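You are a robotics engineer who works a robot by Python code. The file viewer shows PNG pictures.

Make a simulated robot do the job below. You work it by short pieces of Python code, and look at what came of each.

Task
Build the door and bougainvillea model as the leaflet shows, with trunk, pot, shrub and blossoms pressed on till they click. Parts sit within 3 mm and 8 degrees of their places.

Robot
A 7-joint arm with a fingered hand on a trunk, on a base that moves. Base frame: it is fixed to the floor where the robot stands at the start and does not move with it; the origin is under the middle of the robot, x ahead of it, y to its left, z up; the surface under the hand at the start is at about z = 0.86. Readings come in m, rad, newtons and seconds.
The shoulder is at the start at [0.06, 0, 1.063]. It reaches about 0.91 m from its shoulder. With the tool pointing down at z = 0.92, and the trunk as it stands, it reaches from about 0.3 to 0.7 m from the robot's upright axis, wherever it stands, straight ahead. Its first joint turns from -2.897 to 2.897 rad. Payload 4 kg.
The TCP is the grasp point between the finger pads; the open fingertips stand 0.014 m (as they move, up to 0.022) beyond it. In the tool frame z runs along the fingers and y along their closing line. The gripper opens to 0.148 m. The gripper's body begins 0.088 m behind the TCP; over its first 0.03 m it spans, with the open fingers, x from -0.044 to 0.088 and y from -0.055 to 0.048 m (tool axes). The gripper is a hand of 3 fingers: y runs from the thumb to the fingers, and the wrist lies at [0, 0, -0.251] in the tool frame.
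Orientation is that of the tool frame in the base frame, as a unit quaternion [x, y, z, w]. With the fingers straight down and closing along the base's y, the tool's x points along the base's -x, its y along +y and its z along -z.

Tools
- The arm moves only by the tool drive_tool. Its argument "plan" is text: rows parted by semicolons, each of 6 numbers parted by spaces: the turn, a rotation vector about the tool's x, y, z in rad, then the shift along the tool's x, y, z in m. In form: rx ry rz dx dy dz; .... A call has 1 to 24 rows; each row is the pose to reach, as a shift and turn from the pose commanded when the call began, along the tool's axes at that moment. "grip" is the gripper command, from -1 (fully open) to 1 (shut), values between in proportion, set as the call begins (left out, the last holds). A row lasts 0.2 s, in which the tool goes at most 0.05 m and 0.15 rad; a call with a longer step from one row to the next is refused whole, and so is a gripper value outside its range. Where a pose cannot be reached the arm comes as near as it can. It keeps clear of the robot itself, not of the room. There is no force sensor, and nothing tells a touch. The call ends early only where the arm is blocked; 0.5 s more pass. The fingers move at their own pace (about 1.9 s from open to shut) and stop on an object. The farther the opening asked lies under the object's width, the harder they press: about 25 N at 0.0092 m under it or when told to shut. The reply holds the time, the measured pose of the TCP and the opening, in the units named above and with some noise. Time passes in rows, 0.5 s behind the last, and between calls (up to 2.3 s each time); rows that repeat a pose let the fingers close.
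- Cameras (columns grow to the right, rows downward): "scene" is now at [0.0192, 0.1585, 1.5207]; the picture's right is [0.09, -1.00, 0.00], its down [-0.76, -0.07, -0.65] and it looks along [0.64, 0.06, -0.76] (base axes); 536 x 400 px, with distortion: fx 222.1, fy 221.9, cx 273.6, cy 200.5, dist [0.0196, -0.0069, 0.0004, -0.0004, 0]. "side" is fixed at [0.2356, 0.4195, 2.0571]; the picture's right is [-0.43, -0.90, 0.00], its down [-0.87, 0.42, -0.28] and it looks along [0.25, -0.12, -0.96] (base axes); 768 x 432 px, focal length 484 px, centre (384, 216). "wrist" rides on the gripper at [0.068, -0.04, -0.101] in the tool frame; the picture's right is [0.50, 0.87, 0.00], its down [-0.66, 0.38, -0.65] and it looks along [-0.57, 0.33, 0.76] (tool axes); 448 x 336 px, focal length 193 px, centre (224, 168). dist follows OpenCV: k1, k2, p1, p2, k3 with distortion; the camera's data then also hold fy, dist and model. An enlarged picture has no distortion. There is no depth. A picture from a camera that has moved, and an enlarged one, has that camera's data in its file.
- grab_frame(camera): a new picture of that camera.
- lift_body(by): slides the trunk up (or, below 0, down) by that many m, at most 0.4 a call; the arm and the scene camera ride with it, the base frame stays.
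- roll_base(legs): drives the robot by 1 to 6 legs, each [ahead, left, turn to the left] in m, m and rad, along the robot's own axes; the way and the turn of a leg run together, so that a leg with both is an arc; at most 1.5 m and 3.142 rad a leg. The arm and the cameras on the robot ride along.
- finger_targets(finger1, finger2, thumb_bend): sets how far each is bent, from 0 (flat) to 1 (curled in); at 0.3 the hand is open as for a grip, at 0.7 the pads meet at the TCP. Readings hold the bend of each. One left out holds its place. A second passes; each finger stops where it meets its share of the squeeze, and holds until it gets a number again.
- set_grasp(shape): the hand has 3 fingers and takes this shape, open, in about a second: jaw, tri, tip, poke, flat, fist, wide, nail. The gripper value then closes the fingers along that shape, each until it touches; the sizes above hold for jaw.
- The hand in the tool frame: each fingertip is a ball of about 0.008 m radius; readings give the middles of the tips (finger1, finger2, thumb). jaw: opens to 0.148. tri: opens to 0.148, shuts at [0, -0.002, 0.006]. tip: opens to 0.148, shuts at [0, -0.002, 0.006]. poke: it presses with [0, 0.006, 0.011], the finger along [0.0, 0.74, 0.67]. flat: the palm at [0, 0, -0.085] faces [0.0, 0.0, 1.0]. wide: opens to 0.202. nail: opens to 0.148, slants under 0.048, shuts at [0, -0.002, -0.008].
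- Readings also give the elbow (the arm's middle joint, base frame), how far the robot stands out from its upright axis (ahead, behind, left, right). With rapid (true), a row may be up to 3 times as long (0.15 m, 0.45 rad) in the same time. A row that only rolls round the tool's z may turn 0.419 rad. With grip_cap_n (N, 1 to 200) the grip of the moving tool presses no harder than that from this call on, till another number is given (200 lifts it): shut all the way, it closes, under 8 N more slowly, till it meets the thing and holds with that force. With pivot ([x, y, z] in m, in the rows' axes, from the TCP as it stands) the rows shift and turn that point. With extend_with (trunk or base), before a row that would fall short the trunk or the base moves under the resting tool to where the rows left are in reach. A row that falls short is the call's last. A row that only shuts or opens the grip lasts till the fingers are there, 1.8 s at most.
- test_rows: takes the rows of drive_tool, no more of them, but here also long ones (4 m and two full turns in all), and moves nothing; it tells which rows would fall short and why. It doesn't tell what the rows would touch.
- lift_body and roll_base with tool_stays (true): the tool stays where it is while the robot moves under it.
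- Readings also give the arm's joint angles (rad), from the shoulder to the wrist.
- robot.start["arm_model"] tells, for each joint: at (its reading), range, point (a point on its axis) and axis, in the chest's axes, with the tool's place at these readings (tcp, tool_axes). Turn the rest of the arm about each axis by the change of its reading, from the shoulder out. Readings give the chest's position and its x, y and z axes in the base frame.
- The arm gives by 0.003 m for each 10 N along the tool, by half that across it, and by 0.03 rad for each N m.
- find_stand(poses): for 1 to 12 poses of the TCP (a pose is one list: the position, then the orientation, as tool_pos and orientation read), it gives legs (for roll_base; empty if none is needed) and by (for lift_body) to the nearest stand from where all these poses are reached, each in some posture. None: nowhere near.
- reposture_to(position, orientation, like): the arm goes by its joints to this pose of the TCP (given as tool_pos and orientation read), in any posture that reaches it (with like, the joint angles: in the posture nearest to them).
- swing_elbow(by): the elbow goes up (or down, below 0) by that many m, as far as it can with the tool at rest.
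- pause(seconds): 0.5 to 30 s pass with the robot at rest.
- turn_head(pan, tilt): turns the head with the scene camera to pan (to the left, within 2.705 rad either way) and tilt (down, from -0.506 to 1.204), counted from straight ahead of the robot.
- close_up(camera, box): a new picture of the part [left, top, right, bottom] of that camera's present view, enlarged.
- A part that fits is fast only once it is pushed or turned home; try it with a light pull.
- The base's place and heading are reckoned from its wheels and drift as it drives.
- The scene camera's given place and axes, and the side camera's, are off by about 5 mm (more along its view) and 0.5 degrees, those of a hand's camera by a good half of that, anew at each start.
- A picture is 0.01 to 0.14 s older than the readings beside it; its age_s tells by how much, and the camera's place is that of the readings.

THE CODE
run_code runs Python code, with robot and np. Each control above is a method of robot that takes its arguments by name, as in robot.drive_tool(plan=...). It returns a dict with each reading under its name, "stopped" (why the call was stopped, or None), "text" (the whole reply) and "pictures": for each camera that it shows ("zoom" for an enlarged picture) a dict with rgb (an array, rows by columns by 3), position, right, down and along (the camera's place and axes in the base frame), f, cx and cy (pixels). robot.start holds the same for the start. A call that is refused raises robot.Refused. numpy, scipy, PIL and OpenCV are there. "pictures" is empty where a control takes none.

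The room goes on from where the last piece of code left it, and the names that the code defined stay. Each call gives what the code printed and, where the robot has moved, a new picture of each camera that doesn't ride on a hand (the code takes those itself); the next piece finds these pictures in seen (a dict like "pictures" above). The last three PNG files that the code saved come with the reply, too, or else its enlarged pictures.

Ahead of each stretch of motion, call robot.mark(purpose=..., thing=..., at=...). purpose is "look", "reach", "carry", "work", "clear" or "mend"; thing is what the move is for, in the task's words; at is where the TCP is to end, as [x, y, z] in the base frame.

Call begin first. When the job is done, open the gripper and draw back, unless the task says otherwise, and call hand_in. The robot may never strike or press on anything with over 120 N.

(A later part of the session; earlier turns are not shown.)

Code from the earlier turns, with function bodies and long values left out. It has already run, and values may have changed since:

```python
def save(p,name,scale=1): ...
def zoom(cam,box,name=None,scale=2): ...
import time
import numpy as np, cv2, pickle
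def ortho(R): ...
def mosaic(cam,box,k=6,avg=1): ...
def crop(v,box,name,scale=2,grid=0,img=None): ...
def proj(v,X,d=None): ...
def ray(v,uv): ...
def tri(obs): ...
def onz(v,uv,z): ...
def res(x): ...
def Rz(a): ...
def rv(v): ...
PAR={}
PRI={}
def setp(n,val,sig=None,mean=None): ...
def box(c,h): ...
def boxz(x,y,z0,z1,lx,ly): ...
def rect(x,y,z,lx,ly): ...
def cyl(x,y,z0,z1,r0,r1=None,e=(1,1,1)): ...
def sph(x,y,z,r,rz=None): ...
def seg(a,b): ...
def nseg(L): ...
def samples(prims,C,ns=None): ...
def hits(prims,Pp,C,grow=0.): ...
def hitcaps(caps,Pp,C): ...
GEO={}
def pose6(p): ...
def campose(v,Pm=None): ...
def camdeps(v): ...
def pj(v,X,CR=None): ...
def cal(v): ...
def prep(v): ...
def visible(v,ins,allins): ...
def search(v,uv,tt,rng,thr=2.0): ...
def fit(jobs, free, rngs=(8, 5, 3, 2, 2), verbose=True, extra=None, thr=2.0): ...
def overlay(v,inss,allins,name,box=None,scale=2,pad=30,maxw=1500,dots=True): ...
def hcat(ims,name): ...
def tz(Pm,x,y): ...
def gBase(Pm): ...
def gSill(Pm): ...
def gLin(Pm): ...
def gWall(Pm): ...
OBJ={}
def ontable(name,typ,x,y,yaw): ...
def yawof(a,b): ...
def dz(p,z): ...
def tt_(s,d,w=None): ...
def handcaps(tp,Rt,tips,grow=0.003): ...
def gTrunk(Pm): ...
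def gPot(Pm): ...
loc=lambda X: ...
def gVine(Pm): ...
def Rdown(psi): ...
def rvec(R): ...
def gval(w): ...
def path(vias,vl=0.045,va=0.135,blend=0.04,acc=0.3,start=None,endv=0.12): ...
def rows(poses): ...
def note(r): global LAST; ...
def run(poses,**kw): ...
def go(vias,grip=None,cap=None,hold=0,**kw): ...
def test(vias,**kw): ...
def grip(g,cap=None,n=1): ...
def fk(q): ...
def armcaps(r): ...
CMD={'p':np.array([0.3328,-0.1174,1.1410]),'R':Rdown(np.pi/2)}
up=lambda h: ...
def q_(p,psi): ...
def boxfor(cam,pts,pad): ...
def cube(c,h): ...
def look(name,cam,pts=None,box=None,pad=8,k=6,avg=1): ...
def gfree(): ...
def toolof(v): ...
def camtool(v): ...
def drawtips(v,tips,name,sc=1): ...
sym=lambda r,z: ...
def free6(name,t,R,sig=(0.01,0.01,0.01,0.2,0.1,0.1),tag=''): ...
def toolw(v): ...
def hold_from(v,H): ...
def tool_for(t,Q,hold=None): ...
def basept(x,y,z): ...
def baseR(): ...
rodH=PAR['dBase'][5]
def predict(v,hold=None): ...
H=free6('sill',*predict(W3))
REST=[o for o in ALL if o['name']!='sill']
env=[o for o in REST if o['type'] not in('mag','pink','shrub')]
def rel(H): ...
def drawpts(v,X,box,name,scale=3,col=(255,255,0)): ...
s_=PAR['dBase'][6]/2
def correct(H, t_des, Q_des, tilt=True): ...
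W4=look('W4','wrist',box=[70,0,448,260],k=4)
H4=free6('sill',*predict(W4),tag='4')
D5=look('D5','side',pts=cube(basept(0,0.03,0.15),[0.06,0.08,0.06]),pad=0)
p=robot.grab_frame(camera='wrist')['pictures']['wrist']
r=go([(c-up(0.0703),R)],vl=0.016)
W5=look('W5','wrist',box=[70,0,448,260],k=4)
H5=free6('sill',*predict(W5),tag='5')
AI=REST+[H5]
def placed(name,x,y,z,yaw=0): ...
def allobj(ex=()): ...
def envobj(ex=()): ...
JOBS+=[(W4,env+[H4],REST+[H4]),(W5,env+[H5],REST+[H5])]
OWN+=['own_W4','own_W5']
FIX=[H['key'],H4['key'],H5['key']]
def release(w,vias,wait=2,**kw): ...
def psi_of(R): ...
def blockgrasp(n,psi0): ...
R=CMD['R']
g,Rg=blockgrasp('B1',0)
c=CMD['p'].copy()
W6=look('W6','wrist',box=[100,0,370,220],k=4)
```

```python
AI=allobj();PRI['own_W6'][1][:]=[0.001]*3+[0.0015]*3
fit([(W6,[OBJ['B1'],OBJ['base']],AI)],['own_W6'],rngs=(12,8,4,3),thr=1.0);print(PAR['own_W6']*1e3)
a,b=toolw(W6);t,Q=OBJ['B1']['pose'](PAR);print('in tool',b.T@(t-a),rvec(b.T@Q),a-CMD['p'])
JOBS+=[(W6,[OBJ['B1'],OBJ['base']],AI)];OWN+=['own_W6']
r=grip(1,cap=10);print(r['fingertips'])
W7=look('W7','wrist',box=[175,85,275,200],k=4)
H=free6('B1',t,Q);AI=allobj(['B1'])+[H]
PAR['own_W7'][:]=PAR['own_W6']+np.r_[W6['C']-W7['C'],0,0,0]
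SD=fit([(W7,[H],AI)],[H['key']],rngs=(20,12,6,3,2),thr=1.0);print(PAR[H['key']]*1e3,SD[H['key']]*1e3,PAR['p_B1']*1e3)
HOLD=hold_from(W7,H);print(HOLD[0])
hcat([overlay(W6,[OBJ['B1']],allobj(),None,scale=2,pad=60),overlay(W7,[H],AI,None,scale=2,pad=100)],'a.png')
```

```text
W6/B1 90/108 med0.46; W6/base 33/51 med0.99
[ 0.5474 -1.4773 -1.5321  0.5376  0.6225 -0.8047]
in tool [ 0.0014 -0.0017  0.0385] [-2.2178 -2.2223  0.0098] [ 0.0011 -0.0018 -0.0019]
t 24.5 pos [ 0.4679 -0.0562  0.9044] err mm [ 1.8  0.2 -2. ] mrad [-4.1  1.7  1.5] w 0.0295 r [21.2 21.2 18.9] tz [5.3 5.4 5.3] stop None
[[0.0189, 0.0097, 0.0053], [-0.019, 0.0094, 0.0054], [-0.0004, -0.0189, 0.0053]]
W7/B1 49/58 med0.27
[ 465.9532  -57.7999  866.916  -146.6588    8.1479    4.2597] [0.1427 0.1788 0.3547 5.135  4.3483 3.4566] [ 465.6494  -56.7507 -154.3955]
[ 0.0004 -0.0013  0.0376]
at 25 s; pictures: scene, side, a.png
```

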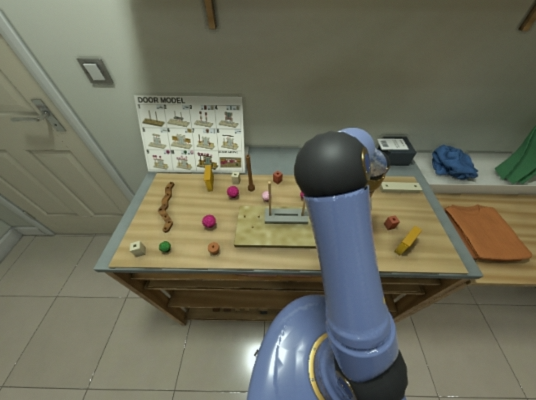

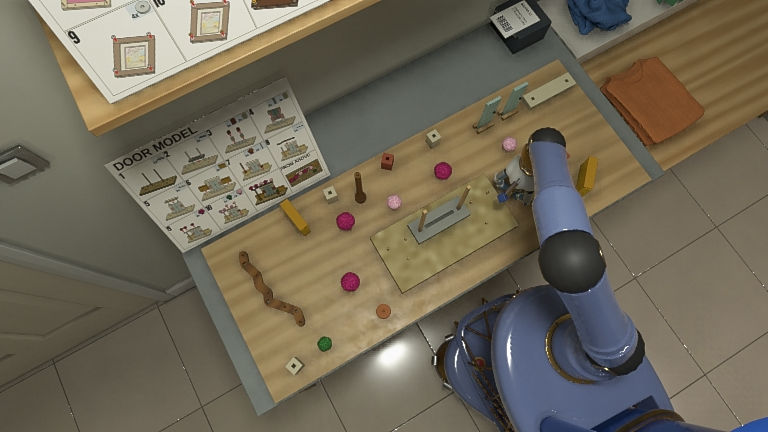

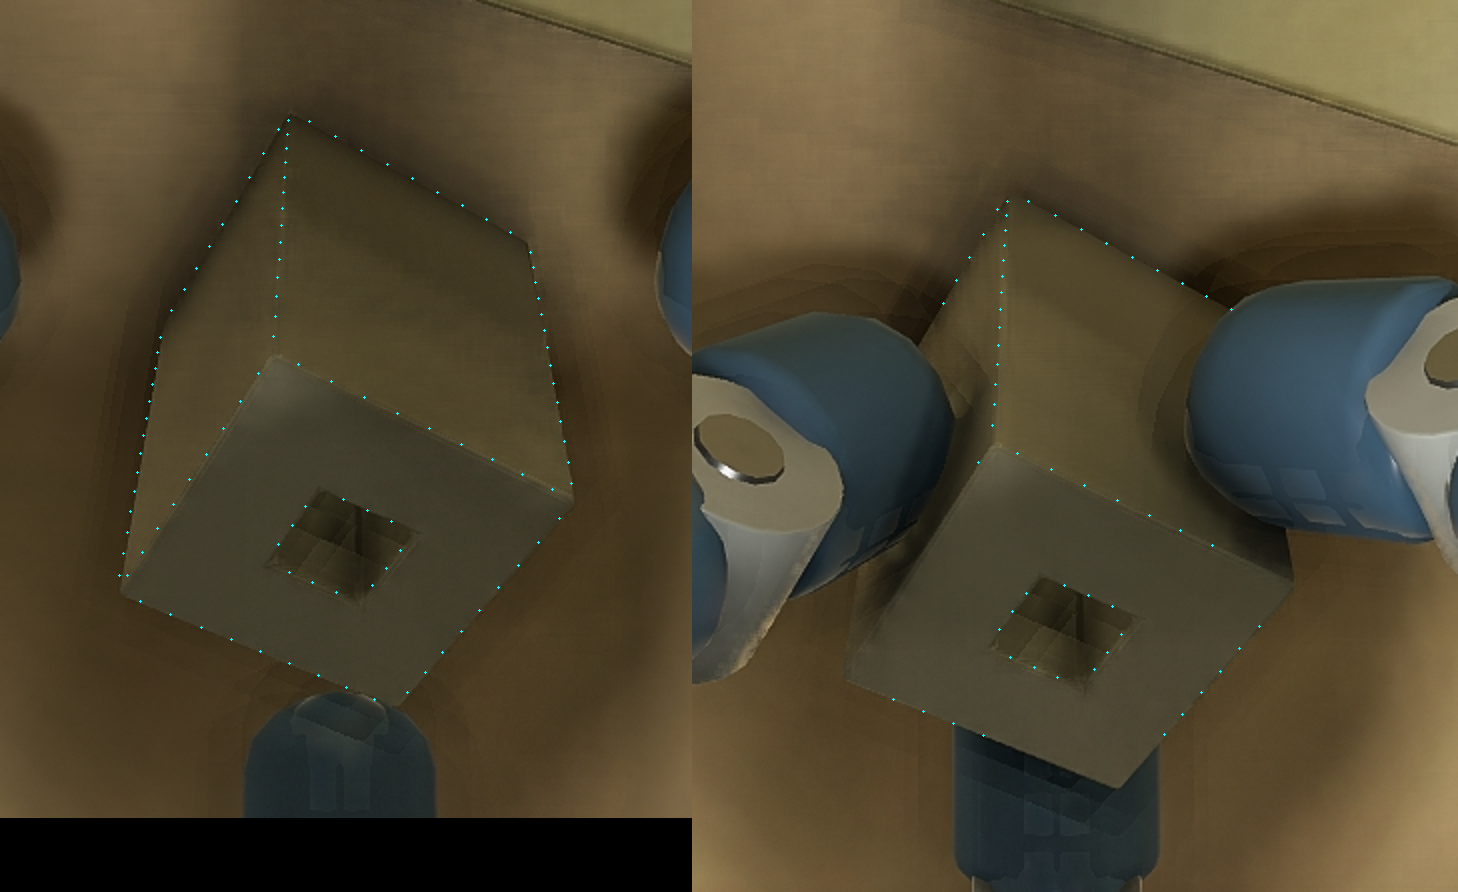

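```python
def handcaps(tp,Rt,tips,grow=0.003):
    caps=[]
    for tip,a in zip(tips,np.radians([30,150,-90])):
        tip=np.array(tip);u=np.array([np.cos(a),np.sin(a),0]);root=0.043*u+[0,0,-0.085]
        d=tip-root;L=np.linalg.norm(d);nrm=u-(u@d)*d/L**2;nrm/=np.linalg.norm(nrm)
        kn=(root+tip)/2+nrm*np.sqrt(max(0.0497**2-(L/2)**2,0))
        caps+=[(root,kn,0.011+grow),(kn,tip,0.0093+grow)]
    caps=[(tp+Rt@a,tp+Rt@b,r) for a,b,r in caps]
    return caps,[(tp+Rt@np.array([0,0,-0.115]),tp+Rt@np.array([0,0,-0.27]),0.054),(tp+Rt@np.array([0.04,-0.023,-0.125]),tp+Rt@np.array([0.07,-0.04,-0.11]),0.016)]
NV=[10]
def wlook(box=(60,0,400,250),k=4):
    NV[0]+=1;v=look('W%d'%NV[0],'wrist',box=list(box),k=k)
    # prior of the view's own error from command and reading
    a,b=toolof(v);est=(a+v['tp'])/2;PAR[v['own']][:3]=est-a;PRI[v['own']]=(PAR[v['own']].copy(),np.array([0.0008]*3+[0.0015]*3))
    v['caps']=handcaps(*toolw(v),v['tips'],0.0015)[0]
    return v
def measure(name,wbox=(60,0,400,250),k=4,side=True,scene=False,show=True,r0=15,fitobj=None,spad=0.06,thr=1.0):
    v=wlook(wbox,k);H=free6(name,*predict(v),tag='_'+v['name']);AI=allobj([name])+[H];env=fitobj or envobj([name])
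    fit([(v,[H],AI)],[H['key']],rngs=(r0,r0*0.6,5,3),verbose=False,thr=thr)
    ho=hold_from(v,H);fit([(v,env,AI)],[v['own']],rngs=(10,6,4),verbose=False,thr=thr)
    H=free6(name,*predict(v,ho),tag='_'+v['name']);AI=allobj([name])+[H]
    jobs=[(v,env+[H],AI)];vs=[v];t=H['pose'](PAR)[0]
    for cam,on in(('side',side),('scene',scene)):
        if on:
            u=look(cam[:2].upper()+v['name'][1:],cam,pts=cube(t,spad),pad=0,avg=2);jobs.append((u,[H],AI));vs.append(u)
    SD=fit(jobs,[v['own'],H['key']],rngs=(4,3,2,2),thr=thr)
    print('own',np.round(PAR[v['own']]*1e3,2),'sd',np.round(SD[v['own']][:3]*1e3,2),'| rel',*rel(H),'sd',np.round(SD[H['key']]*1e3,2))
    print('hold',np.round(hold_from(v,H)[0]*1e3,2),'tool-cmd',np.round((toolw(v)[0]-cmdw())*1e3,2))
    if show:
        overlay(v,env+[H],AI,'a.png',box=[0,0,v['rgb'].shape[1],v['rgb'].shape[0]],scale=1.1)
        if len(vs)>1: hcat([overlay(u,[H],AI,None,scale=3,pad=70,maxw=800) for u in vs[1:]],'b.png')
    return H,v,jobs
def cmdw(): return CMD['p']
PAR['own_W7'][:]=PAR['own_W7']
def level(R): return Rdown(psi_of(R))
p1,R1=tool_for(basept(0,-s_,rodH+0.007),baseR());R1=level(R1);print(p1)
robot.mark(purpose='carry',thing='cream block onto the right rod',at=[float(x) for x in p1-up(0.125)])
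c=CMD['p'].copy()
r=go([(c+up(0.08),CMD['R']),(p1+[0,-0.06,0.022],R1),(p1+up(0.015),R1),(p1,R1)],blend=0.05,acc=0.25);print(r['fingertips'])
H,v,jobs=measure('B1')
```

```text
[0.4793 0.0974 1.1067]
t 27.2 pos [0.4779 0.0974 1.1053] err mm [-1.4  0.  -1.4] mrad [ 1.5 -1.4  0.4] w 0.0278 r [22.1 22.8 18.7] tz [5.9 5.5 5.3] stop None
[[0.0193, 0.0108, 0.0059], [-0.0199, 0.0112, 0.0055], [0.0002, -0.0187, 0.0053]]
W11/base 151/176 med0.44; W11/sill 135/136 med0.29; W11/lintel 91/92 med0.09; W11/R1 23/23 med0.05; W11/B2 2/7 med0.90; W11/R2 107/108 med0.30; W11/d1 91/92 med0.18; W11/trunk 13/13 med0.63; W11/B1 73/76 med0.19
own [ 1.29 -0.62 -0.91  0.59 -0.68  0.32] sd [0.11 0.09 0.12] | rel [  0.47 -56.74 180.42] [10.5 25.  -6.7] sd [0.15 0.15 0.26 3.48 2.67 2.58]
hold [ 0.42 -0.85 37.54] tool-cmd [ 0.21 -1.22 -1.27]
at 27 s; pictures: scene, side, a.png, b.png
```

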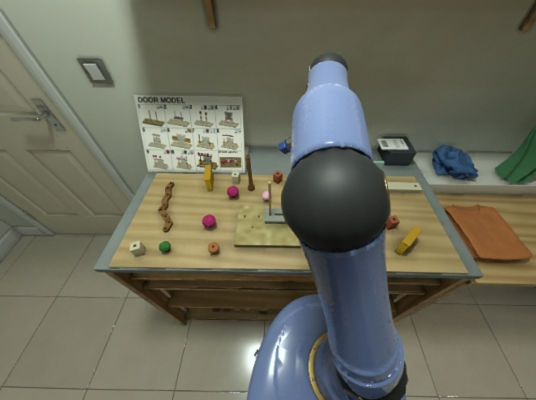

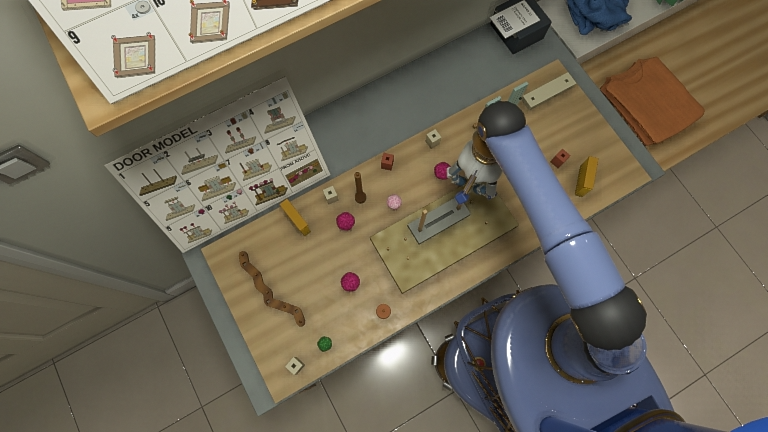

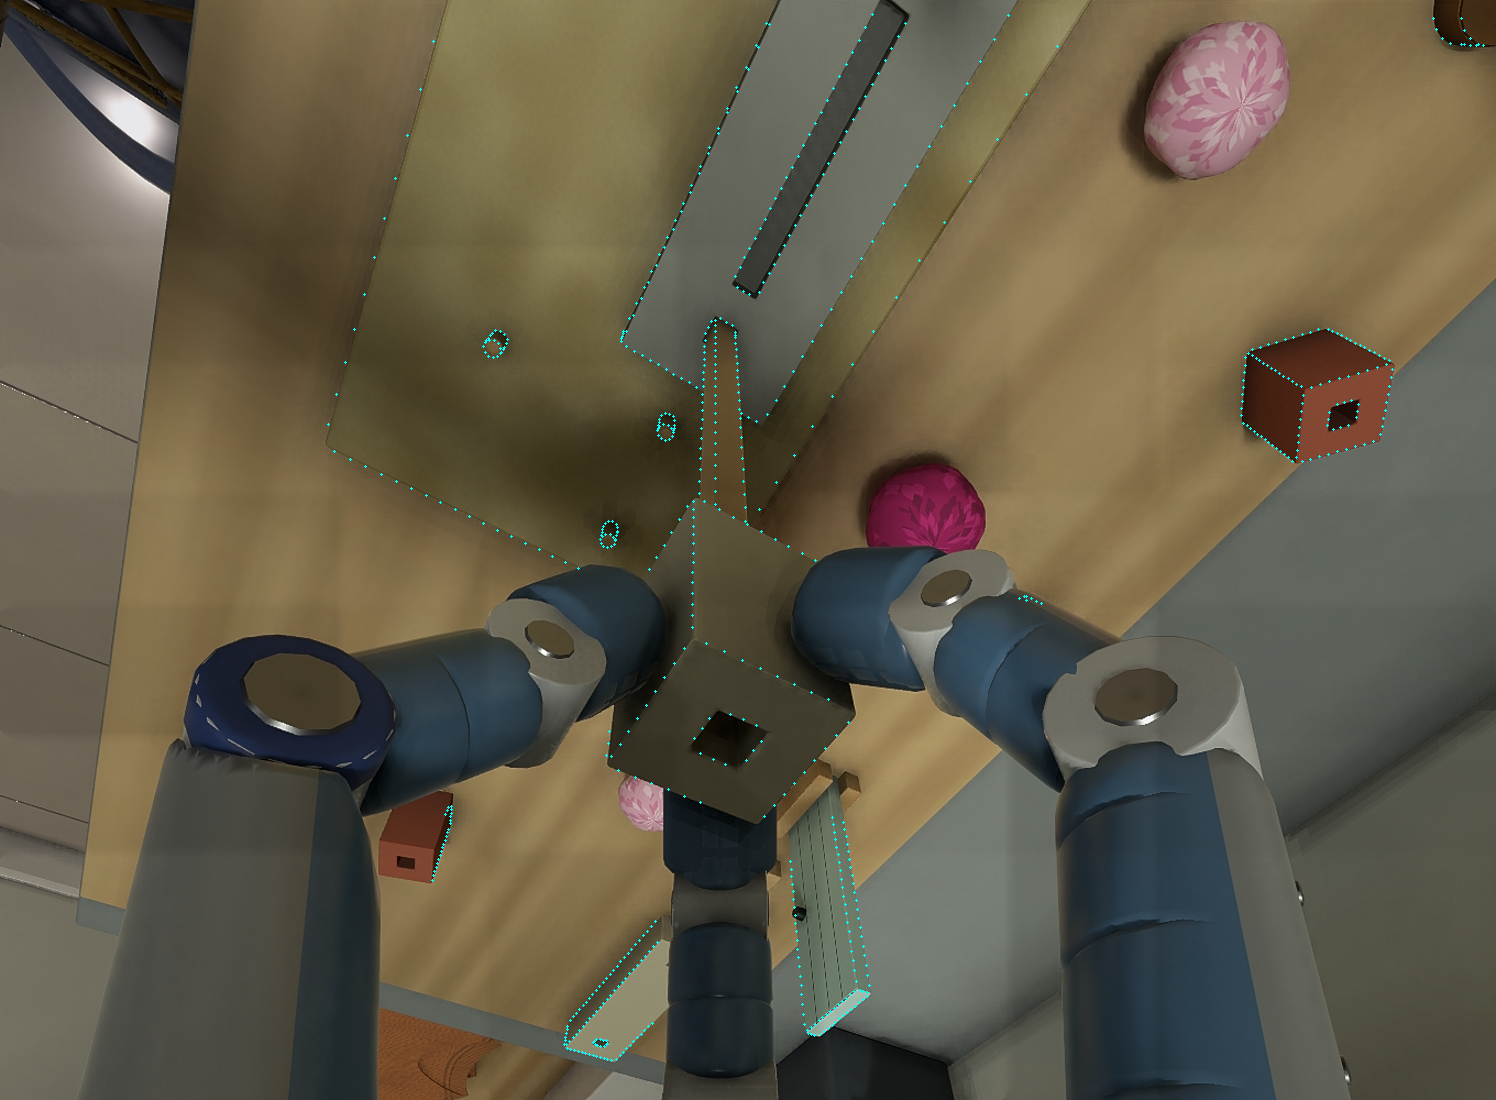

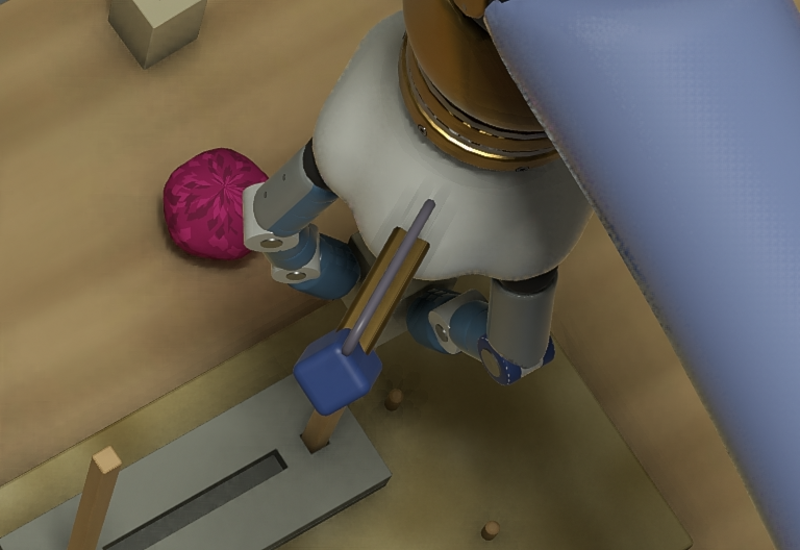

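```python
JOBS+=jobs[:1];OWN+=[v['own']];FIX+=[H['key']]
def gfit(show=('cam_scene','cam_side','cam_wrist','table','dBase','dBlock','dSill','p_base','m_sill')):
    ks=set()
    for vv,inss,_ in JOBS:
        for o in inss: ks|=set(o['deps']+GEO[o['type']][1])
        ks|=set(camdeps(vv))
    ks-={'dStem','d_mag','d_pink','d_shrub'}
    SD=fit(JOBS,sorted(ks),rngs=(3,2),verbose=False,thr=1.0)
    for k in show: print(k,PAR[k]*1000,SD[k]*1000)
    return SD
t0=time.time();SD=gfit();print(time.time()-t0)
for k in OWN: print(k,np.round(PAR[k]*1e3,2))
print(rel(H),hold_from(v,H)[0])
B1t=[o for o in JOBS[0][1] if o['name']=='B1'][0]
Ht=free6('B1',*B1t['pose'](PAR),tag='t');fit([(W6,[Ht],allobj(['B1'])+[Ht])],[Ht['key']],rngs=(3,2,2),thr=1.0);print(PAR[Ht['key']]*1e3,PAR['p_B1']*1e3)
overlay(v,[H],allobj(['B1'])+[H],'a.png',scale=3.5,pad=25);
```

```text
cam_scene [ 2.0771  1.6947 -7.961  -5.2222  2.0643  0.1117] [0.984  1.5248 1.9575 0.4027 0.9831 1.1309]
cam_side [-2.2521 -2.2475  0.849   1.8099  1.5624 -0.5083] [1.0188 1.0198 2.5723 0.3484 0.474  1.4196]
cam_wrist [-0.6214 -2.5127 -3.8113  4.5306  2.5202 -0.9127] [0.6239 1.494  1.7414 0.6548 1.1227 1.2491]
table [865.9218   0.       0.    ] [2.2523 6.     6.    ]
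dBase [ 21.3399 110.0193  48.7461 339.7054   7.457  174.8161 112.0592] [0.1081 0.1681 0.102  0.4996 0.0239 0.2917 0.1711]
dBlock [27.7162 42.4388  9.0305] [0.0457 0.0804 0.0565]
dSill [ 55.6722 149.7871  15.4695   8.9672  81.5087   9.0491   0.0066] [0.0965 0.2339 0.1076 0.0301 0.1528 0.0421 0.0243]
p_base [473.9579 153.7784  75.2405] [0.6509 0.6413 1.4921]
m_sill [-0.29   -0.2403  0.8164  1.8518 -0.6995  1.9492] [0.1015 0.1698 0.5203 1.2987 4.5416 3.8822]
7.969192981719971
own_W0 [ 0.22 -0.21 -0.54 -0.25  1.58  1.54]
own_W1 [-0.59  0.73 -0.52  0.21  0.14  0.01]
own_W3 [-0.61  0.56  1.21 -1.72  0.22 -0.28]
own_W4 [-0.03 -0.31  0.68 -0.27 -0.1  -0.53]
own_W5 [ 0.57 -0.03 -0.07 -0.11 -0.18 -0.23]
own_W6 [-0.08 -0.69 -1.32  0.31 -0.01 -1.14]
own_W11 [ 0.49 -0.1  -0.73  0.55 -0.37  0.98]
(array([  0.33, -56.83, 180.71]), array([10.3, 24.6, -6.6])) [ 0.0004 -0.0002  0.0377]
W6/B1 102/108 med0.21
[ 465.7371  -56.1783  865.8448 -144.3091    2.8239    0.7991] [ 465.731   -56.1362 -149.6338]
at 27 s; pictures: a.png
```

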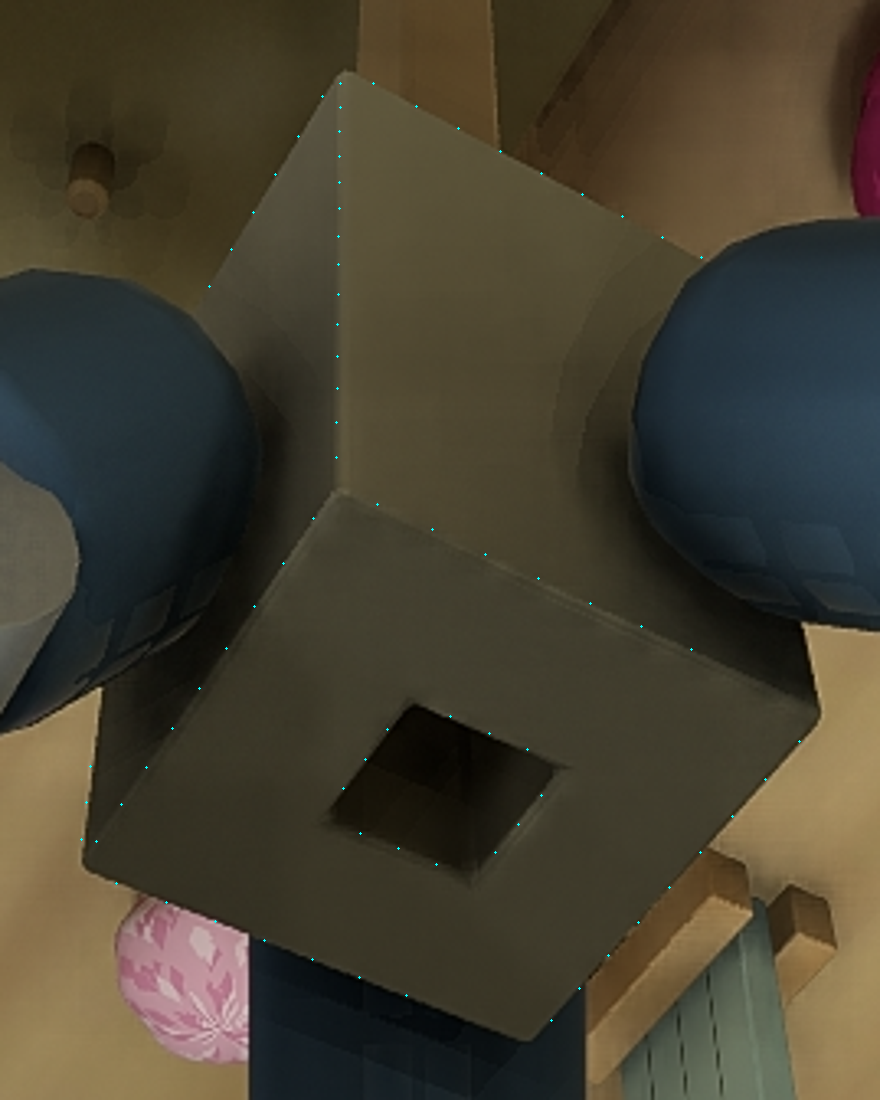

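```python
HOLD=hold_from(v,H);s_=PAR['dBase'][6]/2;rodH=PAR['dBase'][5]
p2,R2=correct(H,basept(-0.0001,-s_+0.0001,rodH+0.003),baseR())
r=go([(p2,R2),(p2-up(0.009),R2)],vl=0.004,blend=0.002,acc=0.5,endv=0.5);print(r['fingertips'])
H,v,jobs=measure('B1',side=False,show=False)
overlay(v,[H],allobj(['B1'])+[H],'a.png',scale=2,pad=100);
```

```text
t 28.5 pos [0.4771 0.0979 1.0942] err mm [-0.8 -0.7 -0.6] mrad [ 0.8 -0.4  2.3] w 0.0278 r [22.1 22.  18.7] tz [5.9 6.3 5.3] stop None
[[0.0193, 0.0108, 0.0059], [-0.0188, 0.0114, 0.0063], [0.0002, -0.0187, 0.0053]]
W12/base 135/171 med0.31; W12/sill 134/134 med0.19; W12/lintel 109/110 med0.05; W12/B2 6/14 med1.25; W12/R2 107/108 med0.27; W12/d1 85/87 med0.13; W12/w2 20/29 med0.44; W12/trunk 8/8 med0.16; W12/B1 73/76 med0.25
own [-0.17  0.08 -0.35  1.07 -0.27 -0.06] sd [0.08 0.08 0.1 ] | rel [  0.28 -55.86 168.96] [-3.3  3.8  3.2] sd [0.14 0.15 0.24 3.7  2.77 2.57]
hold [ 0.39 -0.12 37.67] tool-cmd [-0.16 -0.49 -0.96]
at 29 s; pictures: scene, side, a.png
```

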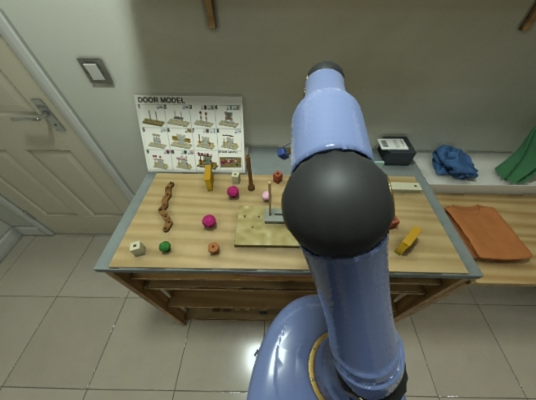

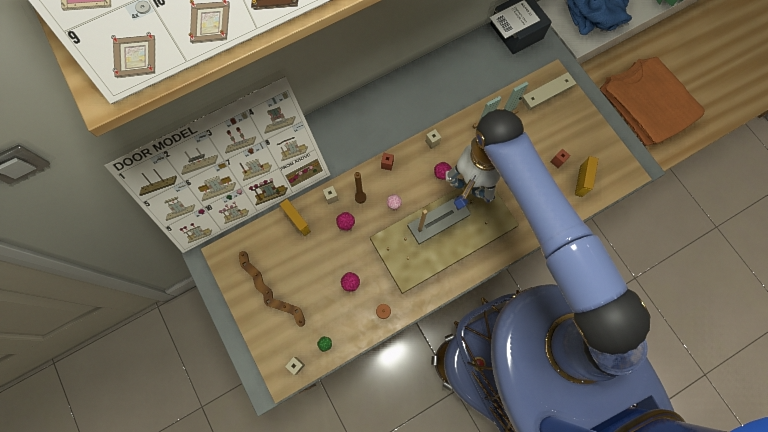

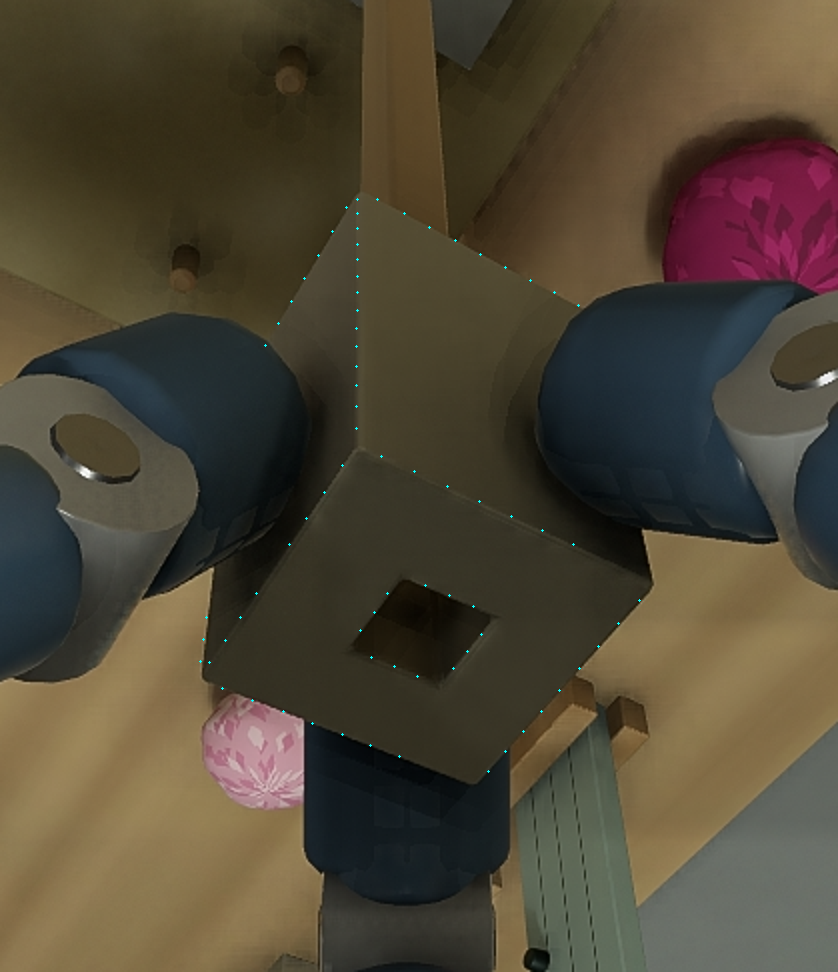

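```python
def rodtop(): return basept(0,0,PAR['dBase'][5])[2]
def inhand(name,guess,box=(170,80,280,205),r0=20):
    v=wlook(box);H=free6(name,*guess,tag='_'+v['name']);AI=allobj([name])+[H]
    SD=fit([(v,[H],AI)],[H['key']],rngs=(r0,r0*.6,6,3,2),thr=1.0)
    ho=hold_from(v,H);print('hold',np.round(ho[0]*1e3,2),'tilt',np.round(PAR[H['key']][3:]*1e3,1));return ho,v,H
c=CMD['p'].copy();R=CMD['R']
low=np.array([c[0],c[1],rodtop()-0.078])
r=go([(low,R)],vl=0.022);print(r['fingertips'])
robot.mark(purpose='clear',thing='cream block',at=[float(x) for x in low+up(0.11)])
g,Rg=blockgrasp('B2',0)
ps_=[(CMD['p'],CMD['R'])]*3+path([(low+up(0.115),R)],endv=0.5)
run(ps_,grip=gval(0.062))
placed('B1',0,-s_,0.0163)
p=robot.grab_frame(camera='wrist')['pictures']['wrist'];save(p,'a.png',2.5)
```

```text
t 30.6 pos [0.4782 0.0976 0.9822] err mm [ 0.3 -1.  -1.9] mrad [ 0.8 -0.4  2.3] w 0.027 r [22.1 23.2 18.7] tz [5.9 6.1 4.9] stop None
[[0.0193, 0.0108, 0.0059], [-0.0199, 0.012, 0.0061], [0.0, -0.0187, 0.0049]]
t 33.8 pos [0.4775 0.0989 1.0989] err mm [-0.4  0.3 -0.2] mrad [-0.6 -1.8  2.3] w 0.0624 r [39.1 39.6 38.8] tz [6.  6.1 6.3] stop None
at 34 s; pictures: scene, side, a.png
```

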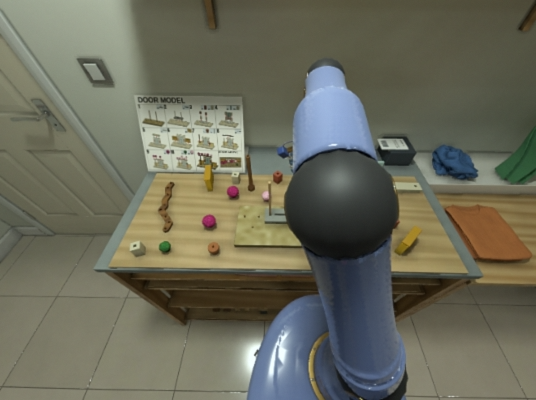

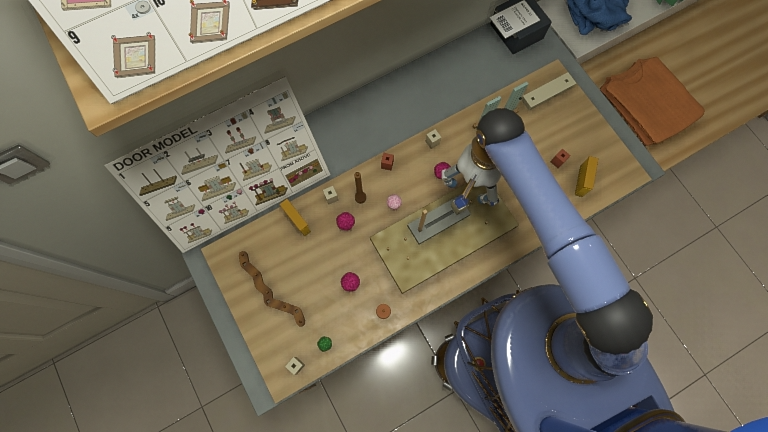

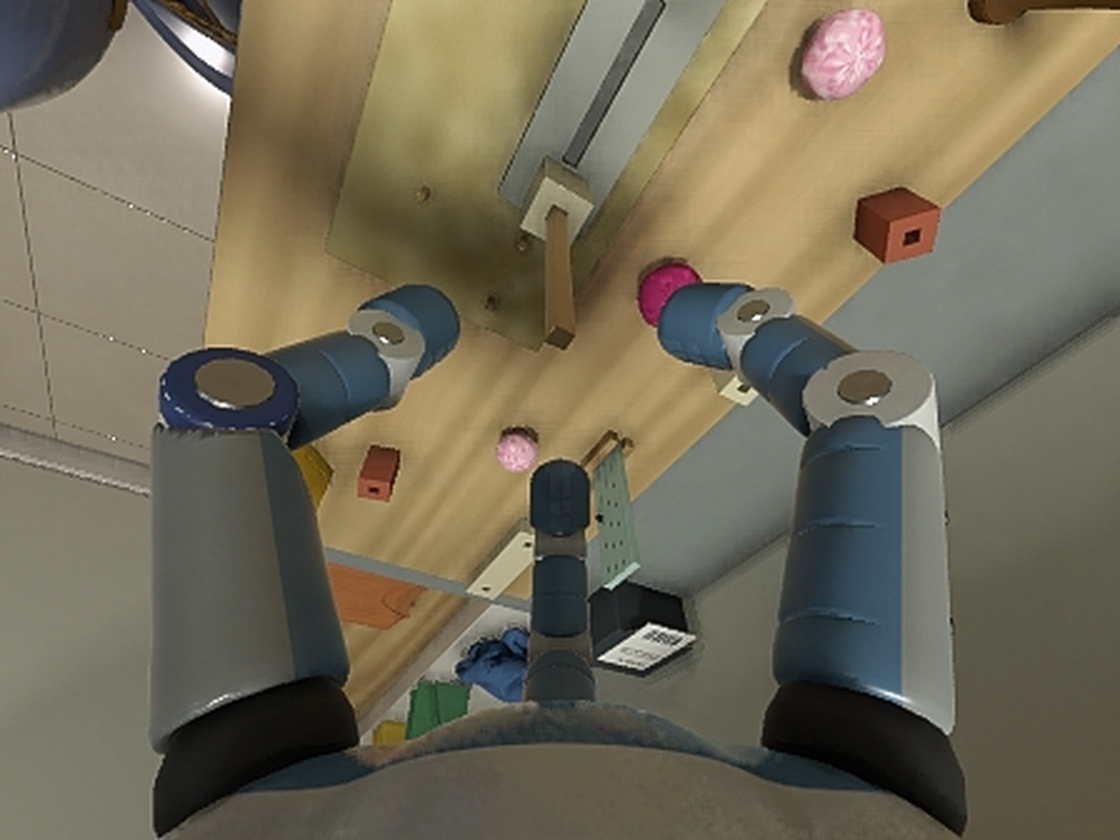

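```python
def pickblock(n,vias,psi0=0,what='cream block',**kw):
    global HOLD
    g,Rg=blockgrasp(n,psi0);g,Rg=w2r(g,Rg)
    robot.mark(purpose='reach',thing=what,at=[float(x) for x in g])
    vs=[(p,Rg if R is None else R) for p,R in vias]+[(g+up(0.06),Rg),(g,Rg)]
    rr=robot.test_rows(plan=rows(vs));assert 'every row' in rr['text'],rr['text']
    go(vs,grip=gval(0.062),blend=0.045,vl=0.042,**kw)
    r=grip(1,cap=10);print(r['fingertips'])
    t,Q=OBJ[n]['pose'](PAR);k=np.round((psi_of(Rg)-PAR['p_'+n][2])/(np.pi/2));Q=Q@Rz(k*np.pi/2)
    HOLD,v,H=inhand(n,(t,Q));overlay(v,[H],allobj([n])+[H],'c.png',scale=1.5,pad=100)
def w2r(p,R): return p,R
def overrod(n,sy,vias,what,zend,yaw=0,**kw):
    p1,R1=tool_for(basept(0,sy*s_,rodH+0.007),baseR()@Rz(yaw));R1=level(R1)
    ht,hR=HOLD;p1=basept(0,sy*s_,rodH+0.007)-R1@ht+[0,0.0004,0.001];p1,R1=w2r(p1,R1)
    robot.mark(purpose='carry',thing=what,at=[float(x) for x in p1-up(rodH+0.007-zend)])
    vs=[(p,R1 if R is None else R) for p,R in vias]+[(p1+up(0.018),R1),(p1,R1)]
    rr=robot.test_rows(plan=rows(vs));assert 'every row' in rr['text'],rr['text']
    r=go(vs,blend=0.05,acc=0.25);print(r['fingertips'])
    return measure(n,side=False,**kw)
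pickblock('B2',[([0.58,0.08,1.085],None)])
c=CMD['p'].copy()
H,v,jobs=overrod('B2',1,[(c+up(0.075),CMD['R']),([0.54,0.17,1.125],None)],'cream block onto the left rod',0.055)
```

```text
t 36.2 pos [0.6786 0.062  0.9052] err mm [-0.4 -1.5 -1.2] mrad [ 2.5  5.8 -1.7] w 0.0624 r [39.1 39.6 38.8] tz [6.  6.1 6.3] stop None
t 38.3 pos [0.6788 0.062  0.9055] err mm [-0.2 -1.5 -0.9] mrad [ 4.   4.5 -1.7] w 0.029 r [19.8 24.4 18.6] tz [4.7 4.5 5.3] stop None
[[0.0176, 0.0091, 0.0047], [-0.0218, 0.0109, 0.0045], [0.0007, -0.0186, 0.0053]]
W13/B2 68/71 med0.22
hold [-1.65 -0.18 38.28] tilt [103.6  -1.4  14.9]
t 41.9 pos [0.4697 0.2111 1.1083] err mm [-0.1 -0.6 -0.1] mrad [-4.3  1.2  2.5] w 0.0287 r [19.1 24.4 18.1] tz [5.2 5.  4.1] stop None
[[0.0169, 0.009, 0.0052], [-0.0211, 0.0123, 0.005], [0.0006, -0.0181, 0.0041]]
W14/base 192/229 med0.38; W14/sill 167/178 med0.15; W14/lintel 109/109 med0.07; W14/B1 22/33 med0.50; W14/R2 45/55 med0.12; W14/B3 76/78 med0.21; W14/d2 33/33 med0.19; W14/trunk 99/111 med0.20; W14/B2 70/71 med0.10
own [-0.38  0.6   0.21  0.42  0.7   0.1 ] sd [0.08 0.06 0.09] | rel [ -0.08  55.78 182.97] [-10.4  26.2  17.6] sd [0.13 0.14 0.23 3.25 3.01 2.55]
hold [-1.64  0.53 37.85] tool-cmd [-0.73 -0.51 -0.29]
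at 42 s; pictures: scene, side, c.png, a.png
```

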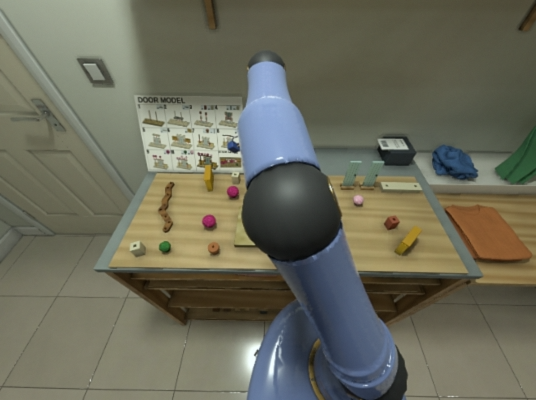

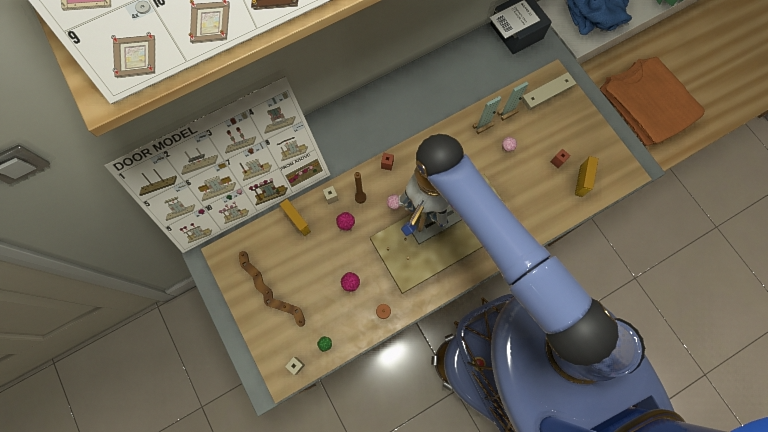

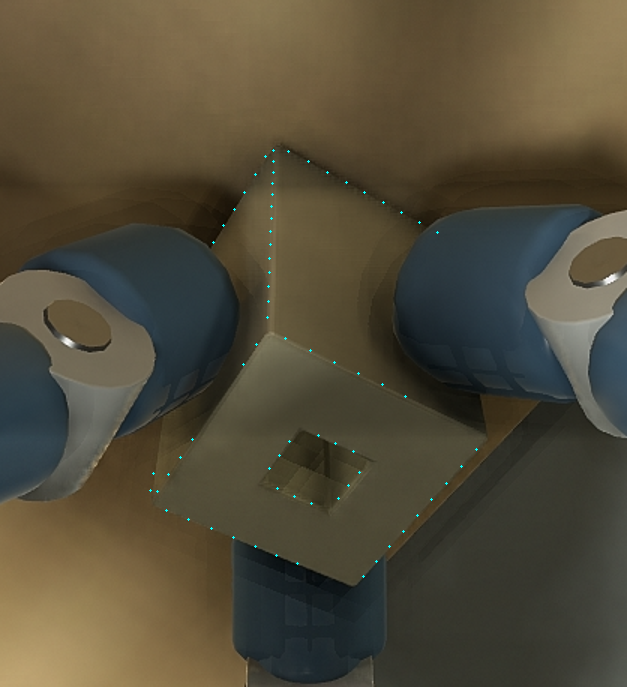

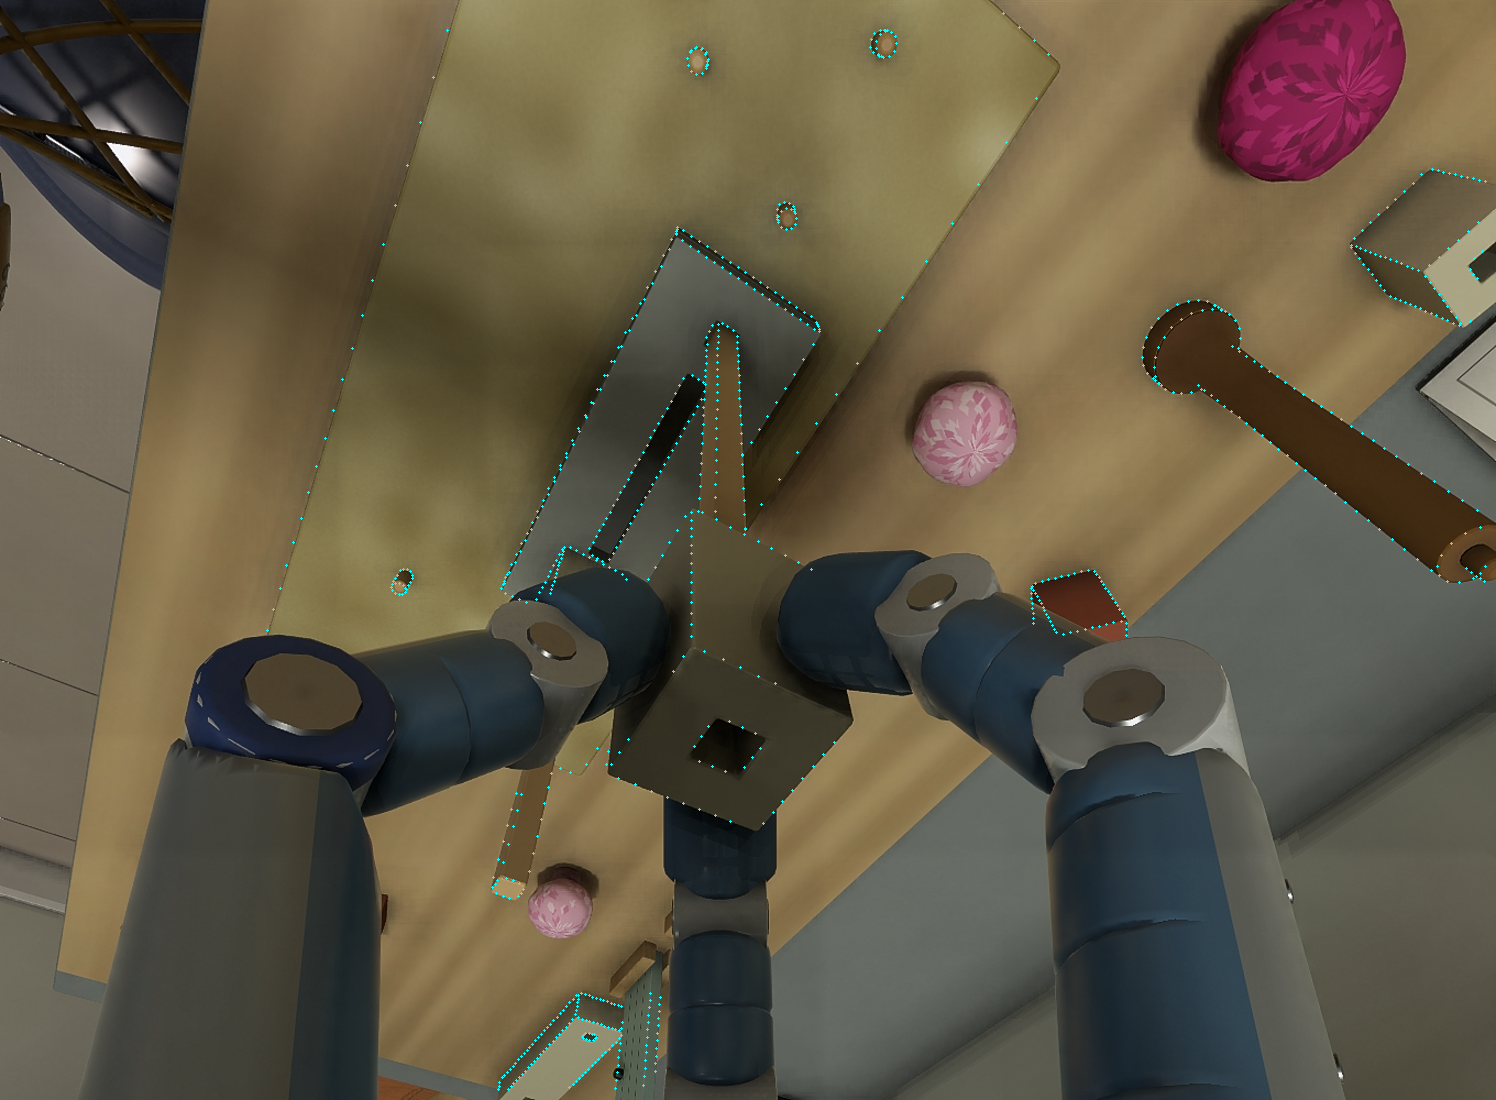

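```python
def thread(n,H,v,sy,zfinal,yaw=0):
    global HOLD
    HOLD=hold_from(v,H);h0=HOLD[0].copy()
    p2,R2=correct(H,basept(-0.0001,sy*s_+0.0001,rodH+0.003),baseR()@Rz(yaw))
    r=go([(p2,R2),(p2-up(0.009),R2)],vl=0.004,blend=0.002,acc=0.5,endv=0.5)
    H2,v2,_=measure(n,side=False,show=False,wbox=(110,0,340,220))
    t,rr=rel(H2);dh=hold_from(v2,H2)[0]-h0
    ok=abs(t[0])<1.0 and abs(t[1]-sy*s_*1e3)<1.0 and t[2]<rodH*1e3-4.3 and np.abs(dh).max()<0.0012
    if not ok:
        overlay(v2,[H2],allobj([n])+[H2],'a.png',scale=2,pad=100);raise RuntimeError('not engaged')
    c=CMD['p'].copy();low=c-up(t[2]/1e3-zfinal-0.0005);low[2]=max(low[2],rodtop()-0.078)
    r=go([(low,CMD['R'])],vl=0.022);print(r['fingertips'],'gap left',t[2]/1e3-(c[2]-low[2])-zfinal)
    placed(n,0,sy*s_,zfinal)
def letgo(what,w,h,wait=3,then=()):
    c=CMD['p'].copy();R=CMD['R'];vs=[(c+up(h),R)]+list(then)
    robot.mark(purpose='clear',thing=what,at=[float(x) for x in vs[-1][0]])
    return run([(c,R)]*wait+path(vs,endv=0.5),grip=gval(w))
JOBS+=jobs[:1]
thread('B2',H,v,1,0.0163)
letgo('cream block',0.062,0.112)
pickblock('R1',[([0.48,-0.02,1.10],Rdown(1.1)),([0.485,-0.18,1.03],None)],psi0=1.9,what='red block')
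c=CMD['p'].copy()
```

```text
t 43.4 pos [0.4697 0.2118 1.0926] err mm [ 0.9  0.2 -1.6] mrad [4.2 4.8 1.8] w 0.0286 r [19.1 24.4 18.1] tz [5.2 5.  4.1] stop None
W15/base 198/229 med0.44; W15/sill 155/172 med0.18; W15/B1 11/16 med0.51; W15/R2 32/41 med0.09; W15/trunk 39/43 med0.17; W15/B2 68/70 med0.14
own [-0.31 -0.01 -0.13  0.86 -0.39  1.1 ] sd [0.11 0.19 0.14] | rel [  0.24  56.65 168.15] [  0.2   3.5 -14.1] sd [0.15 0.2  0.26 3.66 2.91 2.77]
hold [-1.83  0.43 37.92] tool-cmd [-0.23 -0.   -0.9 ]
t 45.3 pos [0.469  0.2122 0.9831] err mm [ 0.2  0.6 -1. ] mrad [4.2 4.8 1.8] w 0.0284 r [19.1 24.5 17.7] tz [5.2 5.5 5.5] stop None
[[0.0169, 0.009, 0.0052], [-0.0219, 0.0109, 0.0055], [0.0002, -0.0177, 0.0055]] gap left 0.041704822584977055
t 48.4 pos [0.4687 0.2114 1.0955] err mm [-0.1 -0.2 -0.6] mrad [5.6 3.5 1.8] w 0.0614 r [37.8 38.5 38.7] tz [5.3 6.7 5.4] stop None
t 52.8 pos [ 0.4856 -0.2098  0.9058] err mm [ 0.6 -1.  -0.6] mrad [ 4.3 -1.3 -0.9] w 0.0614 r [38.7 38.5 38.7] tz [5.8 6.7 5.4] stop None
t 54.7 pos [ 0.4855 -0.2097  0.906 ] err mm [ 0.5 -0.9 -0.4] mrad [ 4.3 -1.3 -0.9] w 0.0276 r [20.2 23.7 19.2] tz [5.5 6.6 5.4] stop None
[[0.0179, 0.0093, 0.0055], [-0.0206, 0.0118, 0.0066], [-0.0002, -0.0192, 0.0054]]
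W16/R1 69/73 med0.29
hold [-0.55  0.25 38.32] tilt [1898.5   -7.8    7.2]
at 55 s; pictures: scene, side, c.png
```

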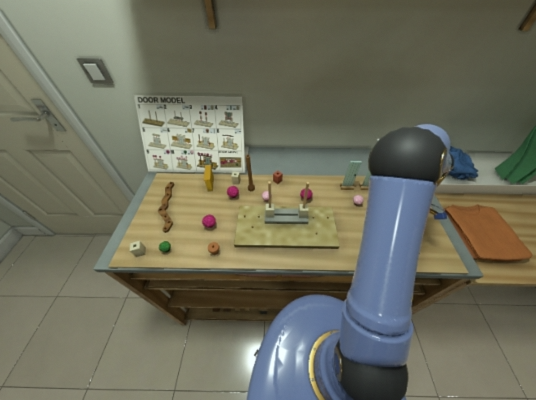

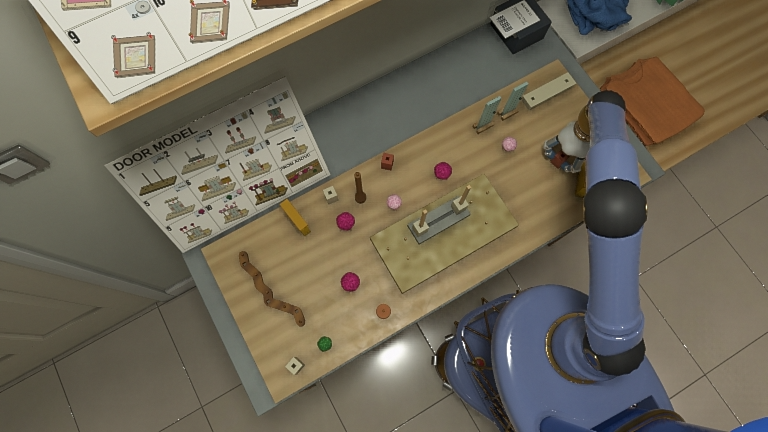

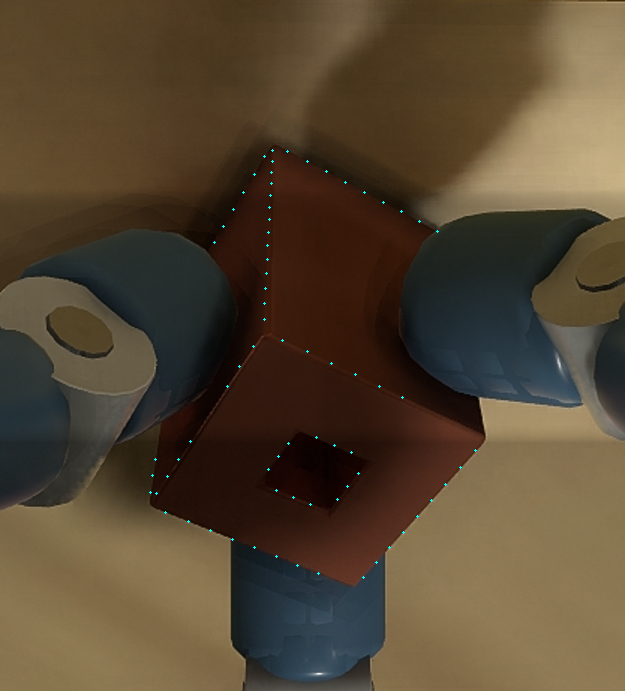

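```python
def checkmodel(names,cams=('scene','side'),rngs=(5,3,2),freebase=True,show=True,ex=()):
    vs=[];NV[0]+=1
    for cam in cams: vs.append(look(cam[:2].upper()+str(NV[0]),cam,pts=cube(basept(-0.03,0,0.1),[0.09,0.18,0.125]),pad=0))
    AI=allobj(ex);inss=[OBJ[n] for n in names]+[OBJ['base']];old=PAR['p_base'].copy()
    keys=[OBJ[n]['key'] for n in names];sv={k:PRI[k][1].copy() for k in keys}
    for k in keys: PRI[k][1][:]=[0.003,0.003,0.003,0.2,0.03,0.03]
    SD=fit([(u,inss,AI) for u in vs],keys+(['p_base'] if freebase else []),rngs=rngs)
    for k in keys: PRI[k][1][:]=sv[k];print(k,np.round(PAR[k]*1e3,1),'sd',np.round(SD[k]*1e3,1))
    print('base moved',np.round((PAR['p_base']-old)*1e3,2))
    if show:
        for u,nm in zip(vs,'ab'): overlay(u,inss,AI,nm+'.png',scale=2,pad=40,dots=show!='nodots')
    return vs
vs=checkmodel(['sill','B1','B2'],ex=['R1'])
```

```text
SC17/sill 163/167 med0.08; SC17/B1 97/101 med0.15; SC17/B2 104/104 med0.28; SC17/base 359/399 med0.46; SI17/sill 180/184 med0.09; SI17/B1 96/99 med0.11; SI17/B2 90/98 med0.09; SI17/base 401/440 med0.28
m_sill [-0.3 -0.3  0.8  2.1 -0.1 -2.6] sd [0.1 0.1 0.1 1.3 3.3 4.3]
m_B1 [  0.2 -56.2  16.8  10.8  -0.1  -1. ] sd [0.1 0.1 0.2 5.2 3.3 3.3]
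m_B2 [ 0.1 56.3 16.8  7.1  0.8 -0.4] sd [0.1 0.1 0.3 5.4 3.1 3.5]
base moved [ 0.04 -0.03 -0.  ]
at 55 s; pictures: a.png, b.png
```

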